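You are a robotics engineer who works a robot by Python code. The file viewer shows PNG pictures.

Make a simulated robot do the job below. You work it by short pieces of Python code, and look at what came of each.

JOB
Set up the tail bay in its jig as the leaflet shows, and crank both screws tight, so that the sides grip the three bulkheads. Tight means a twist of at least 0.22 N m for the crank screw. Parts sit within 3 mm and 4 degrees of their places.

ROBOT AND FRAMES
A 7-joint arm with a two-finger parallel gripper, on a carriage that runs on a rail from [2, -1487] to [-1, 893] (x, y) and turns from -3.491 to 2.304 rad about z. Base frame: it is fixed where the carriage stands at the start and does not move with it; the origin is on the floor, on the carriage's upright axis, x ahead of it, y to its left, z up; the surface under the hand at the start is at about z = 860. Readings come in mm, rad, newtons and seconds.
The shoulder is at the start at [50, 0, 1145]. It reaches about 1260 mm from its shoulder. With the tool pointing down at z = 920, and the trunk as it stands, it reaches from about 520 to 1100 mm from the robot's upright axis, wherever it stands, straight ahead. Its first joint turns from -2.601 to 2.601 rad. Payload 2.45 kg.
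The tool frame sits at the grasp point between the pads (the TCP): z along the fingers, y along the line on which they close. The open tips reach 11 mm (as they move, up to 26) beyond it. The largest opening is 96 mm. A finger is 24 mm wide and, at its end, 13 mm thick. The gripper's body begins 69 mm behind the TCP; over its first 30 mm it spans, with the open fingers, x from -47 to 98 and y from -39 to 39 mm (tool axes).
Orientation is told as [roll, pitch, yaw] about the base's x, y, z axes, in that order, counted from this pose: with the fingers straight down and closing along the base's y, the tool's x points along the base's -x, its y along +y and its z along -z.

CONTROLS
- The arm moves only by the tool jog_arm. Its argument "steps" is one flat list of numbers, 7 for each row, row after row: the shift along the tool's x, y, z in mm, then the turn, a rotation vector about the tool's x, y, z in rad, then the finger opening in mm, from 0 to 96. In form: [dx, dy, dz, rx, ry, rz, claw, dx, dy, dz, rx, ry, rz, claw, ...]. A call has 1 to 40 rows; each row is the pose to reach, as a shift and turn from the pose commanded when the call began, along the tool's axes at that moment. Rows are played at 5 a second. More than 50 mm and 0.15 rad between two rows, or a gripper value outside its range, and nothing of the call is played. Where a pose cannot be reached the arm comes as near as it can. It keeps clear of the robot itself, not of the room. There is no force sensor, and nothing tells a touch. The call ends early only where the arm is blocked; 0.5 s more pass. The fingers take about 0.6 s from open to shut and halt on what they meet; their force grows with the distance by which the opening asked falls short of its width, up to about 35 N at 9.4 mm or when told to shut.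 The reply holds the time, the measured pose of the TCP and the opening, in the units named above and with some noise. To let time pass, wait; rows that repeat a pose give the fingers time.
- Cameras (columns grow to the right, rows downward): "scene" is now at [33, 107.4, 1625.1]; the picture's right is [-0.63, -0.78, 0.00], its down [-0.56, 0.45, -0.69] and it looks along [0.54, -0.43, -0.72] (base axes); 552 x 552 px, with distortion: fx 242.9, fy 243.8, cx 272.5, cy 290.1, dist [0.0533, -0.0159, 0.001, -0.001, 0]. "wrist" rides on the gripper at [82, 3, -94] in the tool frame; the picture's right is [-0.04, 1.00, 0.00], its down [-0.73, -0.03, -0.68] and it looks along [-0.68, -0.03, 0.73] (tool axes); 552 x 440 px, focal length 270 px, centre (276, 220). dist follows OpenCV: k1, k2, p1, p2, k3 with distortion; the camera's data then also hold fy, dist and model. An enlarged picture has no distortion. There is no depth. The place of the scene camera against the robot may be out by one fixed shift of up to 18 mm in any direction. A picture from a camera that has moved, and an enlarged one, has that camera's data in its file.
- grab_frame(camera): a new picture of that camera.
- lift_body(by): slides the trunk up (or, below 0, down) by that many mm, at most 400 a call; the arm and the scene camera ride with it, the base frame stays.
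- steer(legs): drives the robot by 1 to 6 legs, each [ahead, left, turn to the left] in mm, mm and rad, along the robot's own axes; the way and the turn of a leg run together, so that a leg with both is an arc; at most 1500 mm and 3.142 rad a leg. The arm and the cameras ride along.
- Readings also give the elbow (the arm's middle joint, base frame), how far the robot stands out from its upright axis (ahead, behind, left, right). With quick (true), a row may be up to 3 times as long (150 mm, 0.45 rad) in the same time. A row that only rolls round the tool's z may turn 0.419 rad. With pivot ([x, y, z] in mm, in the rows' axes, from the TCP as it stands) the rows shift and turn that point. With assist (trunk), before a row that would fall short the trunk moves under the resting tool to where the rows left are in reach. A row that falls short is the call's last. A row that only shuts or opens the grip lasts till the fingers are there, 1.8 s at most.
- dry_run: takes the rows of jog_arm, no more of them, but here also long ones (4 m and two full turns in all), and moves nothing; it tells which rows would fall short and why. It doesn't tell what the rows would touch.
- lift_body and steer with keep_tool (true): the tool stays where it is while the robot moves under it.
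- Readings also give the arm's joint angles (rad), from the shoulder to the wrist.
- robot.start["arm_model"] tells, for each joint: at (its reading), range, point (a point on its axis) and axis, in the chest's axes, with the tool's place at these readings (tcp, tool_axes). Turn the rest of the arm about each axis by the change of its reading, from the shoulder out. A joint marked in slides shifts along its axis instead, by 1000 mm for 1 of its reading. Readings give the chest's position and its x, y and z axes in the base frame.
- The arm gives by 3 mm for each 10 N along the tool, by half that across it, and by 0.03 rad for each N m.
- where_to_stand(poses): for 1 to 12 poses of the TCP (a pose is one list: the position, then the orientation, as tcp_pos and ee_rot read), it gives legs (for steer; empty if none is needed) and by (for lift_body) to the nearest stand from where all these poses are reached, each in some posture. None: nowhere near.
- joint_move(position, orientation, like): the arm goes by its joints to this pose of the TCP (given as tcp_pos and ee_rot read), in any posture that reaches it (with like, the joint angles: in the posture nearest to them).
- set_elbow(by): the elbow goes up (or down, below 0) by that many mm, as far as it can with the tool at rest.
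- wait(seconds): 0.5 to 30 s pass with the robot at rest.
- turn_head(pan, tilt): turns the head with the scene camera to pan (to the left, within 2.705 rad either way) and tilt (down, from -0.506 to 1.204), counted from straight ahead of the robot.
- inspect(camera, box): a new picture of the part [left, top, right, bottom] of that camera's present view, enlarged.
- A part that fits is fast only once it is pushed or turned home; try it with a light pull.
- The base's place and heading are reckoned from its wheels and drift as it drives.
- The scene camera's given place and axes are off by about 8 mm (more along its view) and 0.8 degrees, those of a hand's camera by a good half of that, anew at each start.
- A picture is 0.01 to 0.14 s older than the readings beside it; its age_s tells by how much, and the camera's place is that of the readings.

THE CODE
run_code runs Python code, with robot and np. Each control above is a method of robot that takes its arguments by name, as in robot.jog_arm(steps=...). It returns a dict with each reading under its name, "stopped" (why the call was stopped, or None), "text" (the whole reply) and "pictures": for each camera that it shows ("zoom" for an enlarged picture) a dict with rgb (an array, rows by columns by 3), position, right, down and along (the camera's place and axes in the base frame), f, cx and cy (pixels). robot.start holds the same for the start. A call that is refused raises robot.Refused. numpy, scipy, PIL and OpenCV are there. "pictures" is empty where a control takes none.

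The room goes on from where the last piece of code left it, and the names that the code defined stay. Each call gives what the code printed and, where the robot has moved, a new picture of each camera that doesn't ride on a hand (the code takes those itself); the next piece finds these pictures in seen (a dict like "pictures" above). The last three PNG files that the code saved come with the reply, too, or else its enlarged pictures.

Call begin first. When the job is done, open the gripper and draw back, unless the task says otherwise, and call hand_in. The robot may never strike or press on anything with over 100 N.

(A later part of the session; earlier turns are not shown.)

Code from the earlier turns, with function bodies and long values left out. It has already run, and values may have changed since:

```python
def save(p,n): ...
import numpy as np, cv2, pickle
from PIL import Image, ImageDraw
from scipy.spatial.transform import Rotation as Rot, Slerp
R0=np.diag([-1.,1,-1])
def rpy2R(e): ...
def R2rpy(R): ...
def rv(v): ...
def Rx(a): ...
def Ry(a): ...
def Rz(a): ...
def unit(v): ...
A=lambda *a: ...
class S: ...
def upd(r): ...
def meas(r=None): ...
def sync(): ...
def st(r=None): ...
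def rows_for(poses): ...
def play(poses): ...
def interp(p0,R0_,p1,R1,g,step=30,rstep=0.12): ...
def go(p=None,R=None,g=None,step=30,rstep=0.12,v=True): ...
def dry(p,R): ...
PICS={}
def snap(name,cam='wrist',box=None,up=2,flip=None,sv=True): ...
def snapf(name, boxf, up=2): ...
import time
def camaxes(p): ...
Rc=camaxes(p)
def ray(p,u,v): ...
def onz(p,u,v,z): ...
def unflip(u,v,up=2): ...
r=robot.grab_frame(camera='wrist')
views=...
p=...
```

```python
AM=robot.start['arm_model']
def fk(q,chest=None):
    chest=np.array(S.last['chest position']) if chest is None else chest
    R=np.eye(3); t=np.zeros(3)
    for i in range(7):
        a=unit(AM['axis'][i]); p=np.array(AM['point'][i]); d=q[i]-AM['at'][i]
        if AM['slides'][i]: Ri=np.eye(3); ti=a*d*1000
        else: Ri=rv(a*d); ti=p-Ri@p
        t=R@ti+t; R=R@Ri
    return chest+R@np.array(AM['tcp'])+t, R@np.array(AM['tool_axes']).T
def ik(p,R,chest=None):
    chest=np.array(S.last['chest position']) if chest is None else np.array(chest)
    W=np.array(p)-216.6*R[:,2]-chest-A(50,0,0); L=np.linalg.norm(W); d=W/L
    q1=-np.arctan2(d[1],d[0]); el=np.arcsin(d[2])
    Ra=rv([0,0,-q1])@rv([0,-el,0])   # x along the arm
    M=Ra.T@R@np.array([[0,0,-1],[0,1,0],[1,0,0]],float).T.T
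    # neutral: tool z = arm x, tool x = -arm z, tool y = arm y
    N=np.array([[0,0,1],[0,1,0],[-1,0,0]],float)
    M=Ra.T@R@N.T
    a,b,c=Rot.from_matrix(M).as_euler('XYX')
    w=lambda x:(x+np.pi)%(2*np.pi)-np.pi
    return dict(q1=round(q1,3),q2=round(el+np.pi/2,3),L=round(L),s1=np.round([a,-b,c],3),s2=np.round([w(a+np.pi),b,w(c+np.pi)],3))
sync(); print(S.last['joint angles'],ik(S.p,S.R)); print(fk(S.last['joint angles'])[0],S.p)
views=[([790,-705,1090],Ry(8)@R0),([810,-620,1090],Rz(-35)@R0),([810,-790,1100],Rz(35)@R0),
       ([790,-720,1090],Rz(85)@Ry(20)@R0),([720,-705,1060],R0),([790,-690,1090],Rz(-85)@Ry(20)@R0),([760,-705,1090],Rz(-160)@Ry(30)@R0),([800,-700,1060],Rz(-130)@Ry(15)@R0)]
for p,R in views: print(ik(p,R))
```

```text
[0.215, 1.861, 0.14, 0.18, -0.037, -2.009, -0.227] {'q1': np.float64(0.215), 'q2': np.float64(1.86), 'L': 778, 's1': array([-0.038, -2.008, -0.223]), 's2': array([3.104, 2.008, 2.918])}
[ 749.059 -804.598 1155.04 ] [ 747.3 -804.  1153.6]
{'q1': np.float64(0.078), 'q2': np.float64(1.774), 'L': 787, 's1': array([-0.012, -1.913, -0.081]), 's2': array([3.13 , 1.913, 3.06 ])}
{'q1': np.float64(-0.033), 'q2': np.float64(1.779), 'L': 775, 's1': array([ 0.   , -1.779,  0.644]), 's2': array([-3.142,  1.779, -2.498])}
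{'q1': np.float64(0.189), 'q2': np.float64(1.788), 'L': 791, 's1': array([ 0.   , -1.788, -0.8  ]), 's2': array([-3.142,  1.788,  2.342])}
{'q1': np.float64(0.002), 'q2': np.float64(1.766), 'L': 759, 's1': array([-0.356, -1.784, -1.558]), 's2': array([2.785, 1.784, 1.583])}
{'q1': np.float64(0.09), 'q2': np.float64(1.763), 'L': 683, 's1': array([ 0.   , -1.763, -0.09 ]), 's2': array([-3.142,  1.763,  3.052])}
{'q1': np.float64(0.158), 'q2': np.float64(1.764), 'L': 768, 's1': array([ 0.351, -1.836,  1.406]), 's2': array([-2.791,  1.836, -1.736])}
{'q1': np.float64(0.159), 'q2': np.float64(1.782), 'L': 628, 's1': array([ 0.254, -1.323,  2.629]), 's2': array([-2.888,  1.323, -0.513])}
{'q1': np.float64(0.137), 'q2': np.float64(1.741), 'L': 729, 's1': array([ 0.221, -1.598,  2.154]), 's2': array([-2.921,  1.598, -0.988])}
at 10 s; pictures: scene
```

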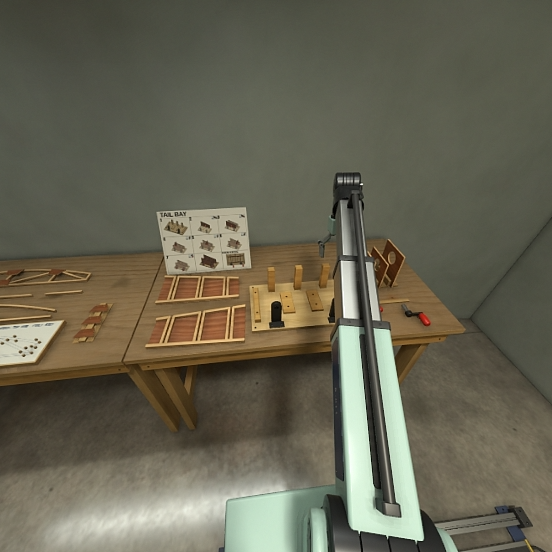

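```python
for i,(p,R) in enumerate(views):
    go(p,R); upd(robot.wait(seconds=0.5)); snap('c%d'%i,sv=False)
    if i in(3,6): snap('g%d'%i,'scene',[230,150,370,290],up=1.5)
ims=[PICS['c%d'%i]['rgb'][::-1,::-1] for i in range(8)]
Image.fromarray(np.vstack([np.hstack(ims[:3]),np.hstack(ims[3:6]),np.hstack(ims[6:8]+[ims[0]*0])])).save('m.png')
```

```text
t 11.7 tcp [ 792.3 -704.6 1090.4] rpy [0.229 8.308 0.401] g 96.0 dp [2.3 0.4 0.4] dR [0.226 0.309 0.369] q [0.077, 1.773, 0.147, 0.185, -0.01, -1.918, -0.087] stop None
t 13.9 tcp [ 813.3 -620.1 1090.2] rpy [  0.      0.229 -35.008] g 96.0 dp [ 3.3 -0.1  0.2] dR [ 0.131  0.188 -0.008] q [-0.033, 1.78, 0.141, 0.178, 0.003, -1.785, 0.639] stop None
t 17.1 tcp [ 812.3 -790.5 1100.1] rpy [ 0.057  0.172 35.237] g 96.0 dp [ 2.3 -0.5  0.1] dR [-0.052  0.174  0.237] q [0.187, 1.789, 0.15, 0.185, -0.002, -1.792, -0.805] stop None
t 19.6 tcp [ 793.3 -721.3 1090.9] rpy [ 0.172 19.824 85.371] g 96.0 dp [ 3.3 -1.3  0.9] dR [0.189 0.146 0.312] q [0.003, 1.77, 0.134, 0.169, -0.353, -1.785, -1.567] stop None
t 23.3 tcp [ 722.6 -705.5 1059.3] rpy [-0.115  0.286  0.115] g 96.0 dp [ 2.6 -0.5 -0.7] dR [-0.115  0.286  0.115] q [0.087, 1.763, 0.098, 0.131, -0.002, -1.768, -0.094] stop None
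t 26.9 tcp [ 793.2 -689.8 1090.7] rpy [ -0.172  20.111 -84.798] g 96.0 dp [3.2 0.2 0.7] dR [0.096 0.171 0.261] q [0.157, 1.765, 0.141, 0.171, 0.353, -1.841, 1.401] stop None
t 30.0 tcp [ 763.  -705.  1091.3] rpy [   0.115   30.023 -159.855] g 96.0 dp [3.  0.  1.3] dR [-0.085 -0.056  0.087] q [0.157, 1.784, 0.072, 0.099, 0.253, -1.323, 2.627] stop None
t 32.1 tcp [ 802.8 -699.7 1059.8] rpy [   0.115   15.069 -129.66 ] g 96.0 dp [ 2.8  0.3 -0.2] dR [-0.018 -0.129  0.31 ] q [0.136, 1.742, 0.122, 0.15, 0.222, -1.6, 2.147] stop None
at 33 s; pictures: scene, g3.png, g6.png, m.png
```

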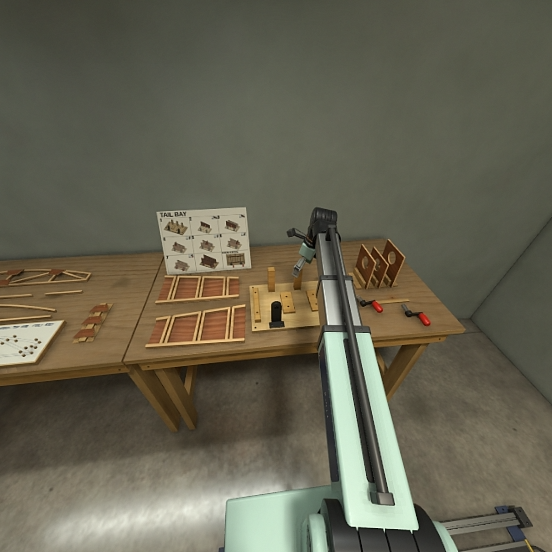

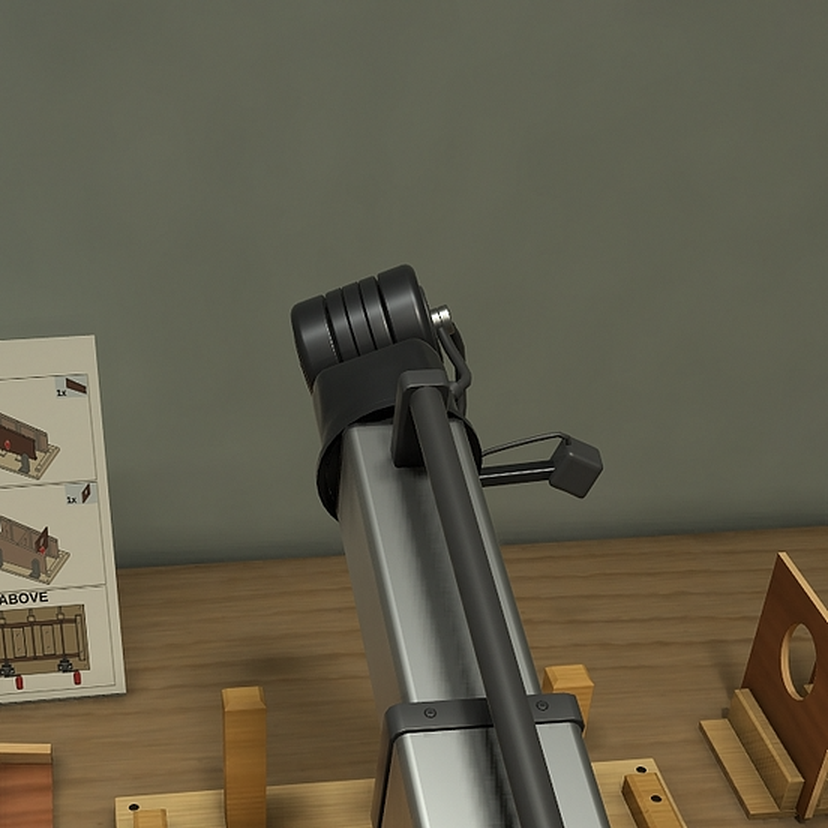

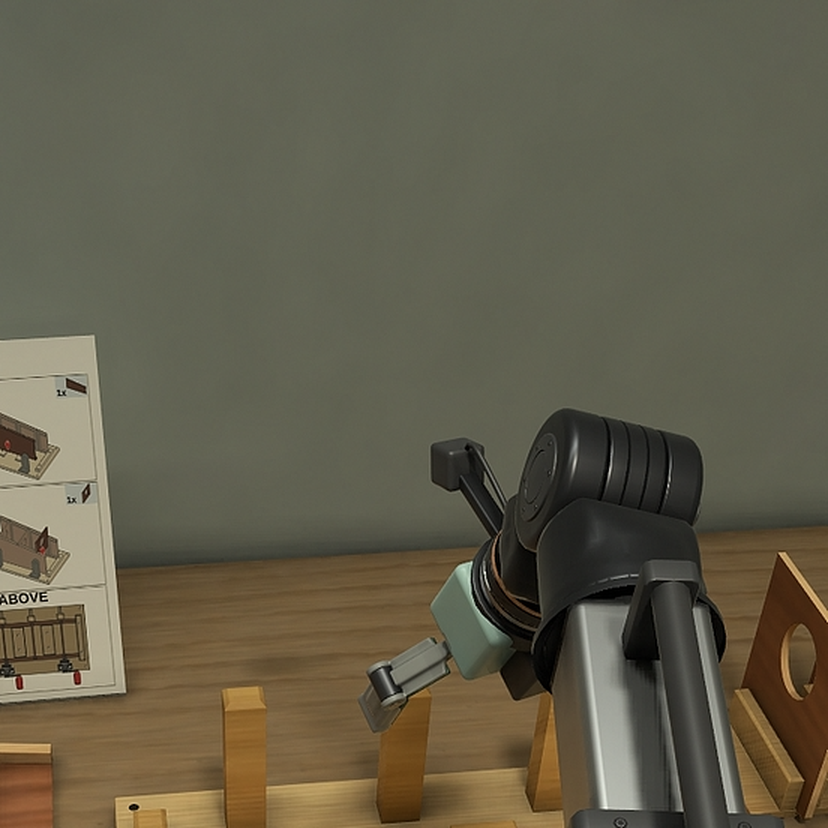

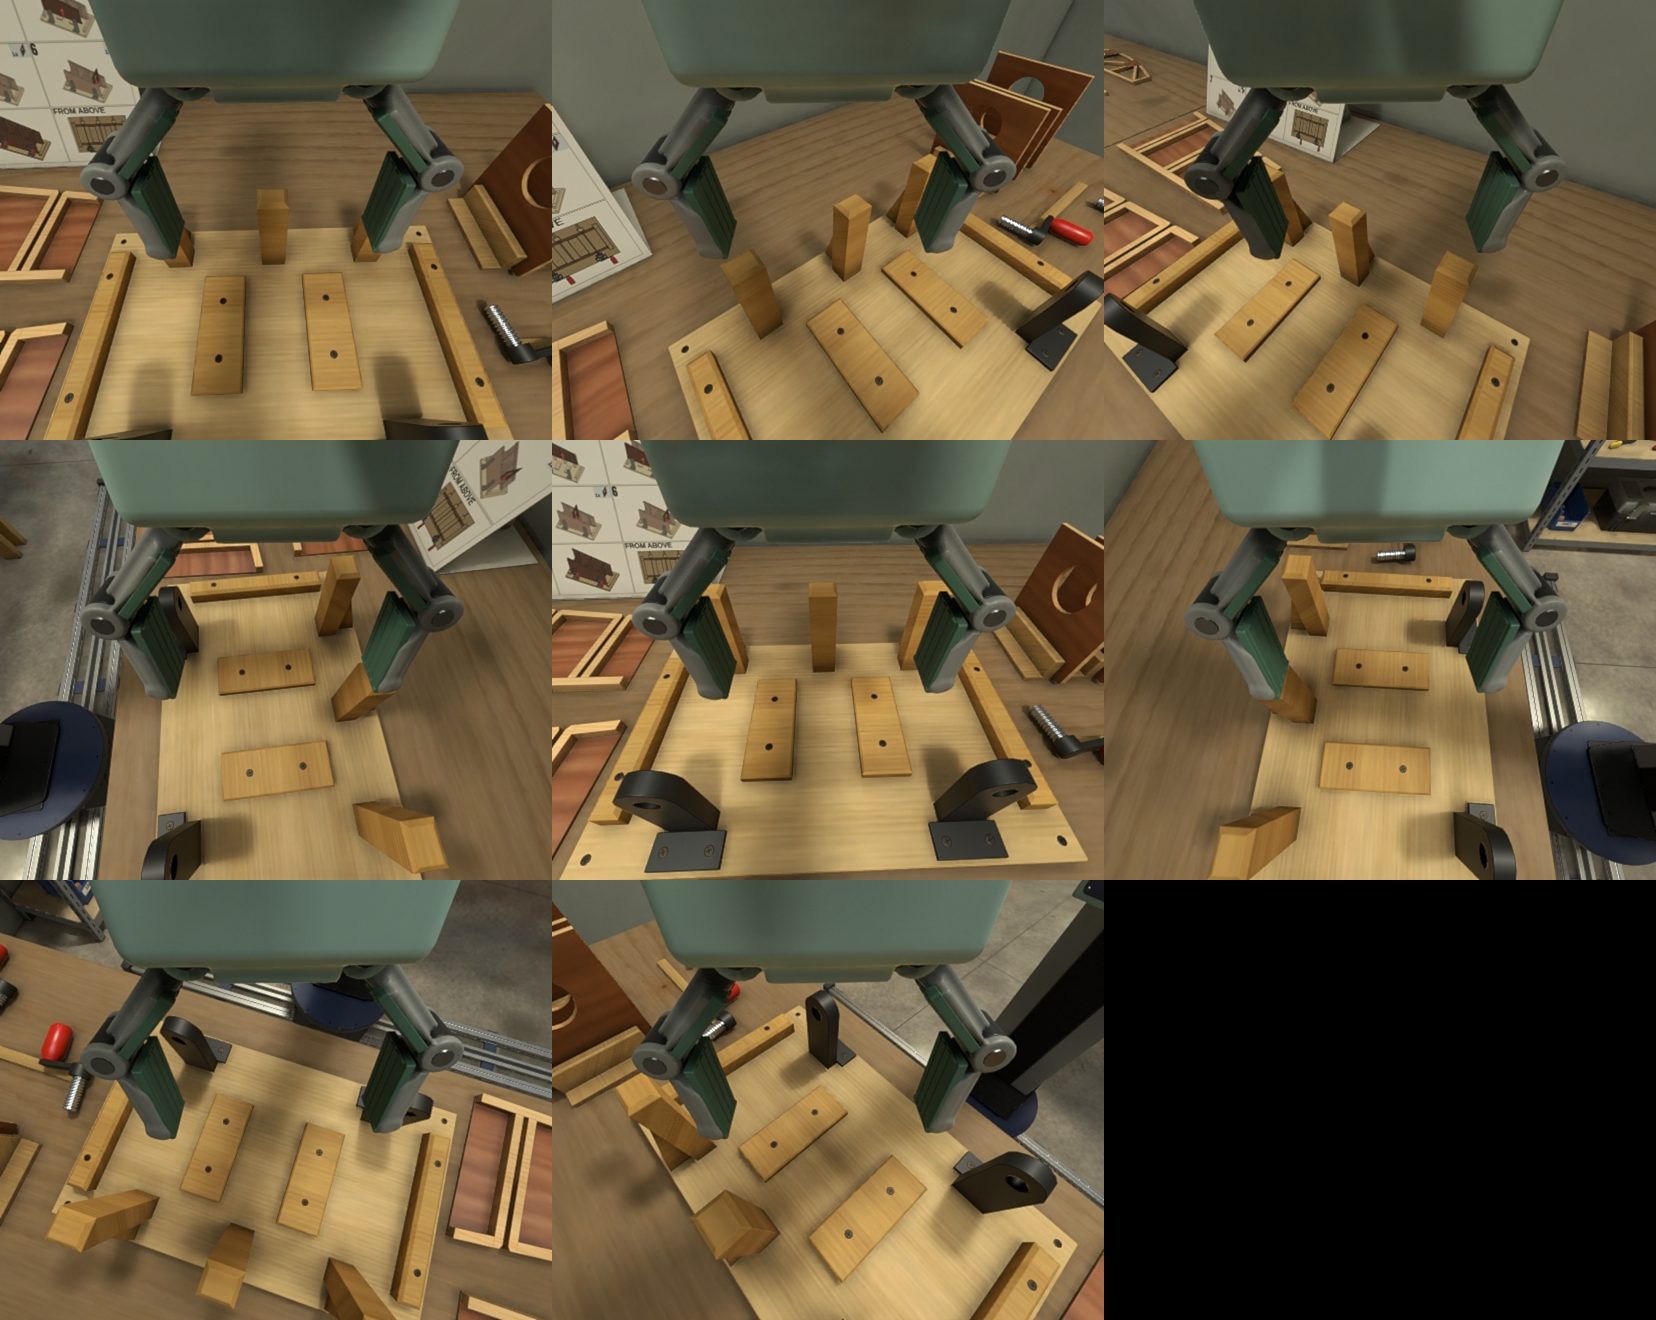

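```python
from scipy.optimize import least_squares
obs0={0:dict(CFL=(123,241),CFR=(418,234),SLF=(110,277),SLN=(69,397),SRF=(434,267),SRN=(479,381),PLF=(223,300),PLN=(218,358),PRF=(326,297),PRN=(333,354)),
1:dict(CFL=(685,349),SLF=(708,388),PLF=(840,331),PLN=(879,380),PRF=(913,273),PRN=(953,310),SRN=(1040,264)),
2:dict(CFR=(1514,342),SRF=(1495,382),PRF=(1364,335),PRN=(1330,387),PLF=(1288,283),PLN=(1250,322),SLN=(1163,281)),
3:dict(SLN=(213,584),SLF=(296,577),PLN=(242,672),PLF=(288,667),PRN=(249,772),PRF=(303,765)),
4:dict(SLF=(667,676),SRF=(979,669),PLF=(774,699),PLN=(769,746),PRF=(874,696),PRN=(882,743),CNL=(585,859),CNR=(1062,840)),
5:dict(SRF=(1345,576),SRN=(1428,580),PRF=(1358,665),PRN=(1405,668),PLF=(1349,765),PLN=(1403,768)),
6:dict(SRF=(87,1157),PRF=(208,1169),PRN=(226,1121),PLF=(304,1202),PLN=(319,1152),SLF=(417,1273),SLN=(437,1163),CNL=(444,1121)),
7:dict(PRF=(773,1144),PRN=(814,1112),PLF=(848,1234),PLN=(890,1190),SLN=(1032,1284),CNL=(1057,1243),SRN=(766,1028),CNR=(797,1014))}
def dot(rgb,u,v,r=7):
    u=int(round(u));v=int(round(v)); 
    w=rgb[v-r:v+r+1,u-r:u+r+1,0].astype(float)
    w=cv2.resize(w,None,fx=6,fy=6,interpolation=cv2.INTER_CUBIC)
    n=w.shape[0]; c=n//2; k=max(9,int(r*2))
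    lo=np.percentile(w[c-k:c+k,c-k:c+k],15); bg=np.median(w)
    m=(w<(lo+bg)/2).astype(np.uint8)
    nl,lab,stt,cen=cv2.connectedComponentsWithStats(m)
    i=1+np.argmin(np.linalg.norm(cen[1:]-c,axis=1)+1e3*(stt[1:,4]<40))
    cs,_=cv2.findContours((lab==i).astype(np.uint8),cv2.RETR_EXTERNAL,cv2.CHAIN_APPROX_NONE)
    M=cv2.moments(cv2.convexHull(max(cs,key=len)))
    return u-r+(M['m10']/M['m00']+0.5)/6-0.5, v-r+(M['m01']/M['m00']+0.5)/6-0.5
OBS=[]
for i,d in obs0.items():
    for n,(u,v) in d.items():
        u=551-(u-552*(i%3)); v=439-(v-440*(i//3))
        uu,vv=dot(PICS['c%d'%i]['rgb'],u,v)
        if np.hypot(uu-u,vv-v)>1.6: print('big',i,n,uu-u,vv-v); continue
        OBS.append(('c%d'%i,n,uu,vv))
def BA(OBS,fixf=False):
    names=sorted({o[1] for o in OBS}); vs=sorted({o[0] for o in OBS})
    X0=np.array([np.mean([onz(PICS[o[0]],o[2],o[3],880) for o in OBS if o[1]==n],0) for n in names])
    def res(x):
        X=x[10:10+3*len(names)].reshape(-1,3); V=x[10+3*len(names):].reshape(-1,6); out=[]
        for pn,n,u,v in OBS:
            p=PICS[pn]; Rc=camaxes(p); e=V[vs.index(pn)]
            o=p['position']+Rc@x[:3]+e[:3]; R=rv(e[3:])@Rc@rv(x[3:6])
            c=R.T@(X[names.index(n)]-o); xy=c[:2]/c[2]; xy=xy*(1+x[6]+x[9]*xy@xy)+x[7:9]/270
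            k=269.7/p['f']
            out+=[(xy[0]*p['f']+p['cx']-u)*k/0.2,(xy[1]*p['f']+p['cy']-v)*k/0.2]
        return np.r_[out,(V[:,:3]/0.35).ravel(),(V[:,3:]/0.0015).ravel(),x[:3]/5,x[3:6]/0.01,x[6]/(1e-5 if fixf else 0.02),x[7:9]/0.5,x[9]/(1e-5 if fixf else 0.02)]
    s=least_squares(res,np.r_[np.zeros(10),X0.ravel(),np.zeros(6*len(vs))],x_scale='jac',loss='soft_l1',f_scale=2)
    sd=np.sqrt(np.diag(np.linalg.inv(s.jac.T@s.jac)))
    print('cal',s.x[:3],np.degrees(s.x[3:6]),s.x[6:10],'sd',sd[:3],np.degrees(sd[3:6]),sd[6:10],'rms px',np.sqrt(np.mean(s.fun[:2*len(OBS)]**2))*0.2)
    X=s.x[10:10+3*len(names)].reshape(-1,3)
    for i,n in enumerate(names): print(n,X[i],sd[10+3*i:13+3*i])
    print(s.x[10+3*len(names):].reshape(-1,6)*A(1,1,1,57.3,57.3,57.3))
    return s.x[:10],dict(zip(names,X))
cal,DOTS=BA(OBS); cal2,D2=BA(OBS,True)
```

```text
big 2 SLN -2.296416002298372 -3.685681965093721
big 4 SRF 2.536227975548357 0.32375943905068993
cal [-0.8   -1.602 -9.761] [-0.138  0.096 -0.24 ] [-0.    -0.195 -0.116 -0.002] sd [0.651 1.027 2.317] [0.13  0.125 0.21 ] [0.005 0.393 0.465 0.002] rms px 0.04148634687418664
CFL [ 912.289 -498.169  874.852] [1.29  1.229 1.872]
CFR [ 912.279 -912.033  877.14 ] [1.299 1.197 1.918]
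CNL [ 669.169 -499.06   875.296] [1.125 1.398 1.676]
CNR [ 670.625 -912.75   877.048] [1.145 1.455 1.789]
PLF [ 821.159 -645.358  887.017] [0.395 0.372 1.519]
PLN [ 760.677 -645.531  887.068] [0.458 0.429 1.513]
PRF [ 821.493 -766.258  887.596] [0.408 0.389 1.527]
PRN [ 761.058 -766.478  887.493] [0.461 0.449 1.517]
SLF [ 851.281 -509.677  897.509] [0.921 1.026 1.57 ]
SLN [ 729.835 -509.94   897.337] [0.95  1.27  1.792]
SRF [ 852.176 -901.297  898.758] [0.935 1.001 1.617]
SRN [ 731.11  -901.421  899.059] [0.978 1.256 1.833]
[[ 0.196 -0.039 -0.033 -0.045 -0.051 -0.02 ]
 [ 0.189  0.05  -0.269  0.064 -0.042  0.094]
 [-0.261  0.134 -0.107  0.015  0.09   0.046]
 [-0.006 -0.064  0.12   0.012  0.002  0.056]
 [-0.069 -0.201  0.022 -0.05   0.007 -0.038]
 [-0.116 -0.041 -0.002 -0.01   0.047  0.011]
 [-0.198  0.28   0.045  0.079  0.045 -0.083]
 [ 0.273 -0.106  0.218 -0.023 -0.051 -0.013]]
cal [-0.869 -1.331 -9.925] [-0.074  0.115 -0.273] [ 0.    -0.204 -0.253 -0.   ] sd [0.647 0.923 1.958] [0.079 0.124 0.207] [0.    0.393 0.414 0.   ] rms px 0.04454030296916743
CFL [ 912.074 -498.254  875.036] [1.273 1.172 1.863]
CFR [ 912.441 -911.935  877.164] [1.288 1.136 1.917]
CNL [ 669.287 -499.677  875.88 ] [1.117 1.246 1.555]
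CNR [ 670.988 -912.499  877.443] [1.083 1.422 1.739]
PLF [ 821.097 -645.358  887.163] [0.391 0.37  1.508]
PLN [ 760.63  -645.582  887.269] [0.455 0.426 1.489]
PRF [ 821.518 -766.265  887.73 ] [0.406 0.38  1.519]
PRN [ 761.093 -766.51   887.682] [0.459 0.446 1.499]
SLF [ 851.102 -509.81   897.702] [0.906 1.002 1.552]
SLN [ 729.86  -510.531  898.05 ] [0.949 1.125 1.621]
SRF [ 852.287 -901.197  898.882] [0.927 0.974 1.608]
SRN [ 731.394 -901.14   899.47 ] [0.934 1.217 1.774]
[[ 0.187 -0.041 -0.041 -0.043 -0.05  -0.02 ]
 [ 0.186  0.083 -0.298  0.054 -0.035  0.093]
 [-0.253  0.144 -0.119  0.025  0.09   0.041]
 [-0.005 -0.077  0.132  0.011  0.003  0.052]
 [-0.053 -0.216  0.037 -0.049  0.006 -0.042]
 [-0.128 -0.051 -0.007 -0.012  0.05   0.018]
 [-0.208  0.298  0.042  0.074  0.035 -0.081]
 [ 0.281 -0.126  0.246 -0.02  -0.049 -0.011]]
at 33 s; pictures: none, as the robot has not moved
```

```python
def avg(n=6):
    ps=[];ws=[]
    for i in range(n):
        r=upd(robot.wait(seconds=0.5)); p,R=meas(r); ps.append(p); ws.append(Rot.from_matrix(R@S.R.T).as_rotvec())
    return np.mean(ps,0),rv(np.mean(ws,0))@S.R,np.std(ps,0),np.degrees(np.std(ws,0))
def sync(n=8):
    p,R,a,b=avg(n); print('sync',p-S.p,np.degrees(Rot.from_matrix(R@S.R.T).as_rotvec()),a,b); S.p,S.R=p,R
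sync()
TR=camaxes(PICS['c0']); HE_R=np.mean([PICS['c%d'%i]['Rt'].T@camaxes(PICS['c%d'%i]) for i in range(8)],0); HE_t=np.mean([PICS['c%d'%i]['Rt'].T@(PICS['c%d'%i]['position']-PICS['c%d'%i]['tcp']) for i in range(8)],0)
print(HE_R,HE_t,[PICS['c%d'%i]['Rt'].T@(PICS['c%d'%i]['position']-PICS['c%d'%i]['tcp']) for i in range(8)])
v2=[([780,-690,1040],Rz(-150)@Ry(65)@R0),([800,-720,1050],Rz(-90)@Ry(60)@R0),([790,-705,1070],R0),([800,-690,1060],Rz(90)@Ry(55)@R0),([780,-720,1040],Rz(150)@Ry(65)@R0)]
for p,R in v2: print(ik(p,R))
```

```text
sync [2.9   0.438 0.   ] [-0.018 -0.129  0.195] [0.    0.048 0.   ] [0. 0. 0.]
[[-0.04  -0.734 -0.678]
 [ 0.999 -0.029 -0.027]
 [ 0.    -0.679  0.734]] [ 81.332   3.43  -93.773] [array([ 81.766,   3.277, -92.916]), array([ 82.587,   2.783, -95.191]), array([ 80.641,   2.173, -94.078]), array([ 81.765,   3.844, -93.391]), array([ 81.356,   3.935, -94.102]), array([ 81.484,   3.731, -93.593]), array([ 80.19 ,   4.577, -93.633]), array([ 80.87 ,   3.122, -93.277])]
{'q1': np.float64(0.251), 'q2': np.float64(1.546), 'L': 576, 's1': array([ 1.001, -0.853,  1.95 ]), 's2': array([-2.141,  0.853, -1.191])}
{'q1': np.float64(0.338), 'q2': np.float64(1.586), 'L': 793, 's1': array([ 1.026, -1.87 ,  1.411]), 's2': array([-2.116,  1.87 , -1.731])}
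{'q1': np.float64(0.081), 'q2': np.float64(1.758), 'L': 754, 's1': array([ 0.   , -1.758, -0.081]), 's2': array([-3.142,  1.758,  3.06 ])}
{'q1': np.float64(-0.175), 'q2': np.float64(1.621), 'L': 761, 's1': array([-0.959, -1.743, -1.511]), 's2': array([2.182, 1.743, 1.63 ])}
{'q1': np.float64(-0.041), 'q2': np.float64(1.545), 'L': 559, 's1': array([-0.878, -0.682, -2.128]), 's2': array([2.264, 0.682, 1.013])}
at 37 s; pictures: scene
```

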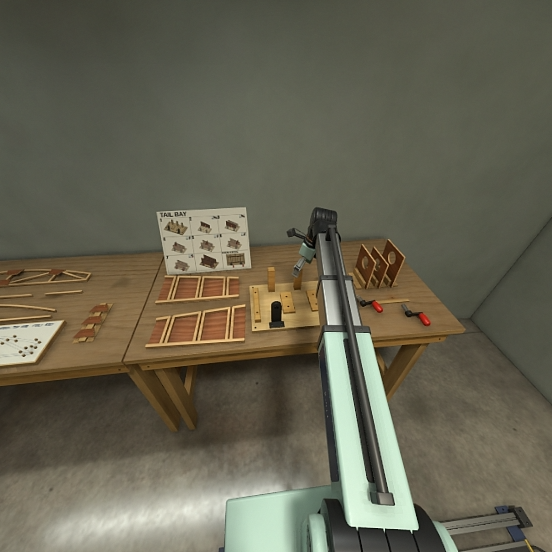

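```python
def ccam(p,cal_=None):
    c=cal if cal_ is None else cal_
    Rc=camaxes(p)
    if p['cam']=='wrist': return np.array(p['position'])+Rc@c[:3], Rc@rv(c[3:6])
    return np.array(p['position'])+Rc@SC[:3], Rc@rv(SC[3:6])
SC=np.zeros(6)
def proj(p,X):
    o,R=ccam(p); c=(np.array(X,float)-o)@R
    return np.stack([c[...,0]/c[...,2]*p['f']+p['cx'],c[...,1]/c[...,2]*p['f']+p['cy']],-1)
def ray(p,u,v):
    o,R=ccam(p); return o,unit(R@A((u-p['cx'])/p['f'],(v-p['cy'])/p['f'],1))
cal=cal2
for i,(p,R) in enumerate(v2):
    go(p,R); upd(robot.wait(seconds=0.5)); snap('c%d'%(8+i),sv=False)
    if i==4: snap('g6','scene',[230,170,370,310],up=1.5)
ims=[]
for i in range(8,13):
    P=PICS['c%d'%i]; im=P['rgb'].copy()
    for n,X in D2.items():
        u,v=proj(P,X)
        if 8<u<543 and 8<v<431: cv2.circle(im,(int(u),int(v)),8,(0,0,255),1)
    ims.append(im[::-1,::-1])
Image.fromarray(np.vstack([np.hstack(ims[:3]),np.hstack(ims[3:5]+[ims[0]*0])])).save('m.png')
```

```text
t 38.7 tcp [ 778.2 -691.2 1040. ] rpy [  -0.573   65.031 -150.573] g 96.0 dp [-1.8 -1.2  0. ] dR [ 0.225  0.093 -0.054] q [0.253, 1.548, 0.045, 0.072, 1.004, -0.857, 1.953] stop None
t 41.6 tcp [ 799.1 -720.9 1049.6] rpy [ -0.229  60.332 -90.069] g 96.0 dp [-0.9 -0.9 -0.4] dR [0.333 0.114 0.13 ] q [0.339, 1.585, 0.154, 0.18, 1.03, -1.874, 1.41] stop None
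t 45.8 tcp [ 789.8 -705.9 1071.2] rpy [-0.115  0.229  0.   ] g 96.0 dp [-0.2 -0.9  1.2] dR [-0.115  0.229  0.   ] q [0.082, 1.761, 0.136, 0.159, 0.0, -1.765, -0.084] stop None
t 49.8 tcp [ 801.  -690.7 1061. ] rpy [ 0.172 55.176 90.069] g 96.0 dp [ 1.  -0.7  1. ] dR [-0.176  0.098 -0.072] q [-0.176, 1.623, 0.14, 0.162, -0.962, -1.745, -1.515] stop None
t 52.5 tcp [ 779.3 -720.2 1040.9] rpy [  0.229  64.859 150.516] g 96.0 dp [-0.7 -0.2  0.9] dR [-0.014  0.171  0.308] q [-0.042, 1.548, 0.038, 0.059, -0.867, -0.682, -2.142] stop None
at 53 s; pictures: scene, g6.png, m.png
```

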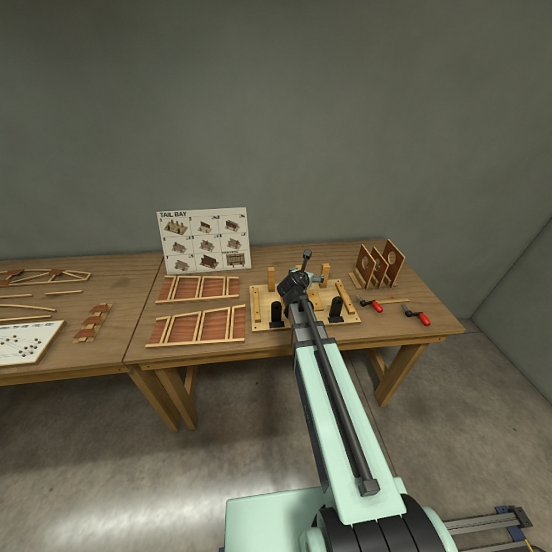

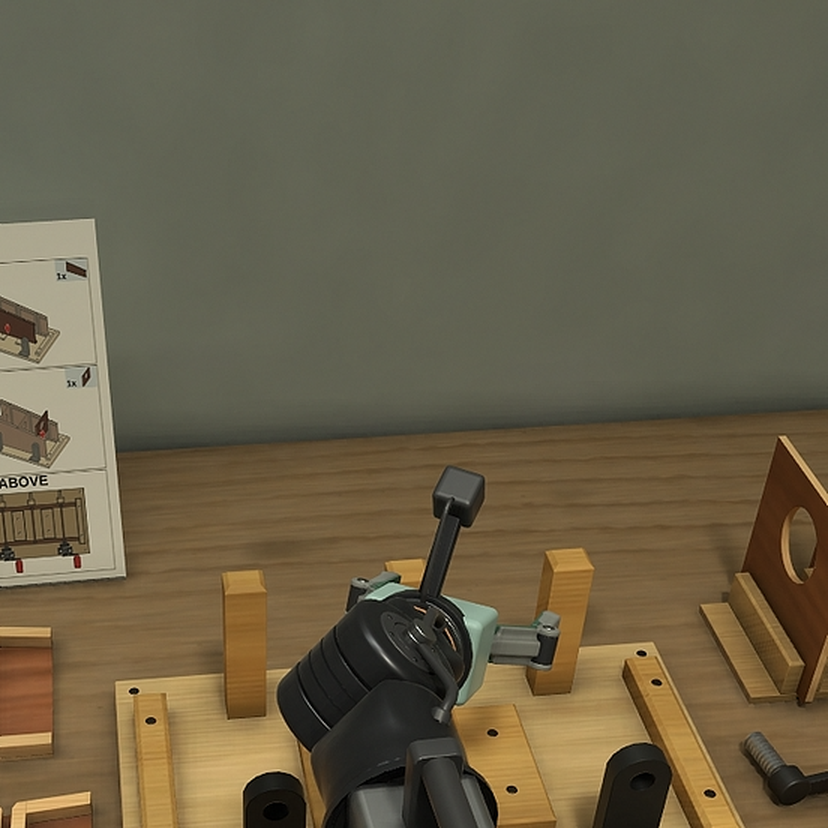

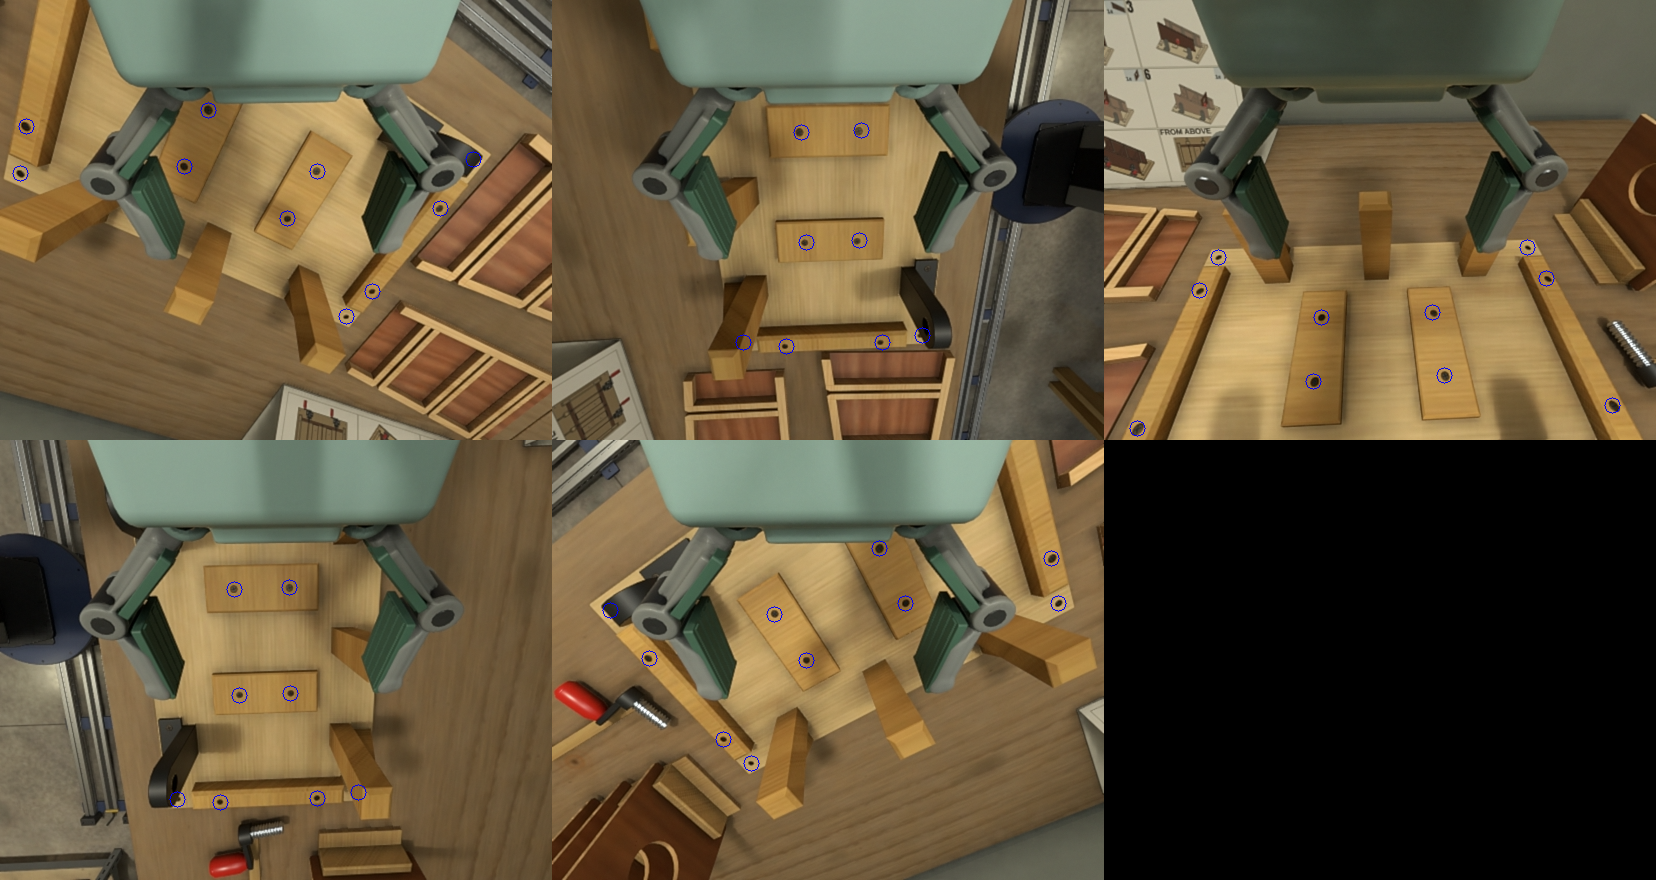

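```python
vis={8:'SRF CFR PRF PRN PLF PLN SLN SLF CFL',9:'PRF PRN PLF PLN SLF SLN',10:'CFL CFR SLF SRF PLF PLN PRF PRN SRN',11:'PLF PLN PRF PRN SRF SRN',12:'SRN SRF CFR PRF PRN PLF SLF CFL'}
for i,s in vis.items():
    P=PICS['c%d'%i]
    for n in s.split():
        u,v=proj(P,D2[n]); uu,vv=dot(P['rgb'],u,v)
        if np.hypot(uu-u,vv-v)>2: print('big',i,n,uu-u,vv-v); continue
        OBS.append(('c%d'%i,n,uu,vv))
def BA(OBS,sp=0.4,sr=0.0015):
    names=sorted({o[1] for o in OBS}); vs=sorted({o[0] for o in OBS})
    X0=np.array([D2[n] for n in names])
    grp=[[i for i,n in enumerate(names) if n[0]==k] for k in 'CPS']
    def res(x):
        X=x[6:6+3*len(names)].reshape(-1,3); V=x[6+3*len(names):].reshape(-1,6); out=[]
        for pn,n,u,v in OBS:
            p=PICS[pn]; Rc=camaxes(p); e=V[vs.index(pn)]
            o=p['position']+Rc@x[:3]+e[:3]; R=rv(e[3:])@Rc@rv(x[3:6])
            c=R.T@(X[names.index(n)]-o); xy=c[:2]/c[2]
            out+=[(xy[0]*p['f']+p['cx']-0.5-u)/0.1,(xy[1]*p['f']+p['cy']-0.5-v)/0.1]
        lev=np.concatenate([X[g,2]-X[g,2].mean() for g in grp])/0.1
        return np.r_[out,(V[:,:3]/sp).ravel(),(V[:,3:]/sr).ravel(),x[:3]/8,x[3:6]/0.015,lev]
    s=least_squares(res,np.r_[np.zeros(6),X0.ravel(),np.zeros(6*len(vs))],x_scale='jac',loss='soft_l1',f_scale=2)
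    sd=np.sqrt(np.diag(np.linalg.inv(s.jac.T@s.jac)))
    print('cal',s.x[:3],np.degrees(s.x[3:6]),'sd',sd[:3],np.degrees(sd[3:6]),'rms px',np.sqrt(np.mean(s.fun[:2*len(OBS)]**2))*0.1)
    X=s.x[6:6+3*len(names)].reshape(-1,3)
    for i,n in enumerate(names): print(n,X[i],sd[6+3*i:9+3*i])
    V=s.x[6+3*len(names):].reshape(-1,6)
    print(V*A(1,1,1,57.3,57.3,57.3))
    for pn,e in zip(vs,V):
        p=PICS[pn]; print(pn,p['Rt'].T@(p['position']+e[:3]-p['tcp']), np.degrees(Rot.from_matrix(HE_R.T@p['Rt'].T@camaxes(p)).as_rotvec()))
    return s.x[:6],dict(zip(names,X))
cal,DOTS=BA(OBS)
# from here on: pixel coordinates are continuous (pixel i spans i..i+1)
```

```text
big 9 PRF 1.909273304863234 -0.8065565646639925
big 9 PRN 1.8411422722463158 -0.8772525775311806
big 10 SRN -2.1523652225812384 -1.157317541733292
cal [-0.816 -1.331 -9.338] [-0.038  0.022 -0.124] sd [0.177 0.213 0.777] [0.034 0.037 0.084] rms px 0.035906201089218666
CFL [ 911.856 -499.49   876.732] [0.596 0.763 0.695]
CFR [ 912.065 -911.784  876.755] [0.588 0.753 0.696]
CNL [ 670.346 -499.801  876.736] [0.577 0.797 0.688]
CNR [ 670.724 -912.11   876.749] [0.564 0.819 0.691]
PLF [ 821.33  -645.414  887.732] [0.245 0.274 0.636]
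PLN [ 761.018 -645.465  887.755] [0.263 0.286 0.632]
PRF [ 821.482 -766.026  887.807] [0.241 0.273 0.633]
PRN [ 761.161 -766.142  887.784] [0.258 0.286 0.63 ]
SLF [ 851.424 -510.626  898.861] [0.422 0.708 0.626]
SLN [ 730.698 -510.787  898.832] [0.426 0.729 0.628]
SRF [ 851.818 -900.82   898.837] [0.415 0.7   0.625]
SRN [ 731.132 -900.93   898.847] [0.413 0.731 0.631]
[[ 0.298 -0.189  0.02  -0.013 -0.021 -0.013]
 [ 0.345 -0.112 -0.762  0.035 -0.037  0.07 ]
 [ 0.452  0.827 -0.133  0.063 -0.038 -0.007]
 [-0.105  0.226  0.141 -0.004  0.022 -0.007]
 [-0.144 -0.511 -0.803  0.022 -0.012  0.01 ]
 [-0.456  0.134 -0.249  0.02   0.082  0.046]
 [ 0.106 -0.298  0.389  0.047 -0.017  0.082]
 [-0.134 -0.222  0.065 -0.008 -0.022 -0.071]
 [-0.107  0.03  -0.077  0.026  0.043  0.039]
 [-0.097  0.801  0.117  0.048 -0.003 -0.069]
 [ 0.442 -0.203  0.304  0.065 -0.05   0.032]
 [ 0.068  0.291  0.304 -0.067  0.02  -0.018]
 [-0.825 -0.431  0.331  0.007  0.162  0.026]]
c0 [ 81.475   3.086 -92.979] [-0.028  0.034 -0.001]
c1 [ 82.236   2.889 -94.431] [0.024 0.018 0.125]
c10 [ 82.321   3.041 -93.145] [-0.018  0.017  0.059]
c11 [ 81.273   4.383 -93.552] [-0.064 -0.009  0.084]
c12 [ 81.317   2.907 -93.278] [0.02  0.058 0.065]
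c2 [ 80.935   2.545 -93.828] [ 0.048 -0.016  0.01 ]
c3 [ 82.168   3.715 -93.66 ] [-0.037 -0.06   0.016]
c4 [ 81.491   3.714 -94.166] [ 0.047  0.067 -0.131]
c5 [ 81.495   3.628 -93.507] [0.039 0.019 0.041]
c6 [ 80.41    3.792 -93.643] [0.081 0.009 0.041]
c7 [ 81.071   3.591 -93.536] [-0.175 -0.072 -0.1  ]
c8 [ 82.182   3.539 -93.384] [0.142 0.025 0.079]
c9 [ 81.989   4.538 -93.261] [-0.065  0.089 -0.026]
at 53 s; pictures: none, as the robot has not moved
```

```python
def hires(name,cam='wrist',k=3,box=None):
    W,H=(552,440) if cam=='wrist' else (552,552)
    l,t,r_,b=box or (0,0,W,H)
    tw,th=W//k,H//k
    tiles=[]
    for y in np.linspace(t,b-th,int(np.ceil((b-t)/(th*0.95))) if b-t>th else 1):
        for x in np.linspace(l,r_-tw,int(np.ceil((r_-l)/(tw*0.95))) if r_-l>tw else 1):
            x=max(0,min(W-tw,int(x))); y=max(0,min(H-th,int(y)))
            z=robot.inspect(camera=cam,box=[x,y,x+tw,y+th])['pictures']['zoom']; tiles.append(z)
    z0=tiles[0]; f=z0['f']; R_=camaxes(z0)
    assert all(np.allclose(camaxes(z),R_,atol=5e-3) for z in tiles)
    x0=min(-z['cx']*f/z['f'] for z in tiles); y0=min(-z['cy']*f/z['f'] for z in tiles)
    x1=max((z['rgb'].shape[1]-z['cx'])*f/z['f'] for z in tiles); y1=max((z['rgb'].shape[0]-z['cy'])*f/z['f'] for z in tiles)
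    im=np.zeros((int(y1-y0),int(x1-x0),3),np.uint8)
    for z in tiles:
        s=f/z['f']; M=np.array([[s,0,(0.5-z['cx'])*s-x0-0.5],[0,s,(0.5-z['cy'])*s-y0-0.5]])
        w=cv2.warpAffine(z['rgb'],M,im.shape[1::-1],flags=cv2.INTER_CUBIC,borderMode=cv2.BORDER_REPLICATE)
        m=cv2.warpAffine(np.ones(z['rgb'].shape[:2],np.uint8),M,im.shape[1::-1],flags=cv2.INTER_NEAREST)>0
        im[m]=w[m]
    p=dict(z0); p.update(rgb=im,cx=-x0,cy=-y0,cam=cam); p['tcp'],p['Rt']=meas(); PICS[name]=p; return p
def ortho(P,O,U,V,ur,vr,sc=3,grid=10,name=None,gain=1.0,gam=1.0,lines=False,marks=None):
    # columns run along U from ur[0] to ur[1]; rows along V from vr[0] to vr[1]
    if isinstance(P,str): P=PICS[P]
    O,U,V=map(lambda a:np.array(a,float),(O,U,V))
    nu=int(abs(ur[1]-ur[0])*sc); nv=int(abs(vr[1]-vr[0])*sc)
    us=ur[0]+(np.arange(nu)+.5)/sc*np.sign(ur[1]-ur[0]); vs=vr[0]+(np.arange(nv)+.5)/sc*np.sign(vr[1]-vr[0])
    X=O+us[None,:,None]*U+vs[:,None,None]*V
    uv=proj(P,X).astype(np.float32)-0.5
    im=cv2.remap(P['rgb'],uv[...,0],uv[...,1],cv2.INTER_CUBIC)
    im=np.clip(255*(im/255.*gain)**gam,0,255).astype(np.uint8)
    raw=im.copy()
    if grid:
        gu=np.arange(np.ceil(min(ur)/grid)*grid,max(ur),grid); gv=np.arange(np.ceil(min(vr)/grid)*grid,max(vr),grid)
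        ev=max(1,int(np.ceil(45/(grid*sc))))
        for a in gu:
            x=int(abs(a-ur[0])*sc)
            for b in gv:
                y=int(abs(b-vr[0])*sc); cv2.line(im,(x-2,y),(x+2,y),(0,255,255)); cv2.line(im,(x,y-2),(x,y+2),(0,255,255))
            if round(a/grid)%ev==0: cv2.putText(im,'%g'%a,(x-16,12),0,0.42,(255,255,255),1,cv2.LINE_AA)
        for b in gv:
            if round(b/grid)%ev==0: cv2.putText(im,'%g'%b,(1,int(abs(b-vr[0])*sc)+4),0,0.42,(255,255,255),1,cv2.LINE_AA)
    if name: Image.fromarray(im).save(name+'.png')
    return im if grid else raw
def top(P,z,xr,yr,**k): return ortho(P,(0,0,z),(0,1,0),(1,0,0),(max(yr),min(yr)),(max(xr),min(xr)),**k)
def front(P,x,yr,zr,**k): return ortho(P,(x,0,0),(0,1,0),(0,0,1),(max(yr),min(yr)),(max(zr),min(zr)),**k)
def side(P,y,xr,zr,**k): return ortho(P,(0,y,0),(1,0,0),(0,0,1),(min(xr),max(xr)),(max(zr),min(zr)),**k)
def sv(name,im): Image.fromarray(im).save(name+'.png')
go([790,-705,1070],Rz(60)@Ry(10)@R0); go([735,-705,1060],R0); upd(robot.wait(seconds=0.5))
t0=time.time(); hires('j1'); print(time.time()-t0, PICS['j1']['rgb'].shape)
top('j1',876,(640,940),(-470,-940),name='a'); top('j1',887,(700,880),(-590,-820),sc=6,name='b')
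sv('c',PICS['j1']['rgb'][::-1,::-1])
```

```text
t 56.5 tcp [ 789.6 -704.1 1070.2] rpy [ 0.401 10.371 60.332] g 96.0 dp [-0.4  0.9  0.2] dR [-0.125  0.527  0.262] q [0.035, 1.752, 0.145, 0.166, -0.162, -1.838, -1.124] stop None
t 58.7 tcp [ 733.  -704.6 1061.7] rpy [-0.057  0.458 -0.057] g 96.0 dp [-2.   0.4  1.7] dR [-0.057  0.458 -0.057] q [0.087, 1.761, 0.11, 0.129, 0.0, -1.77, -0.087] stop None
13.259122848510742 (1320, 1656, 3)
at 59 s; pictures: scene, a.png, b.png, c.png
```

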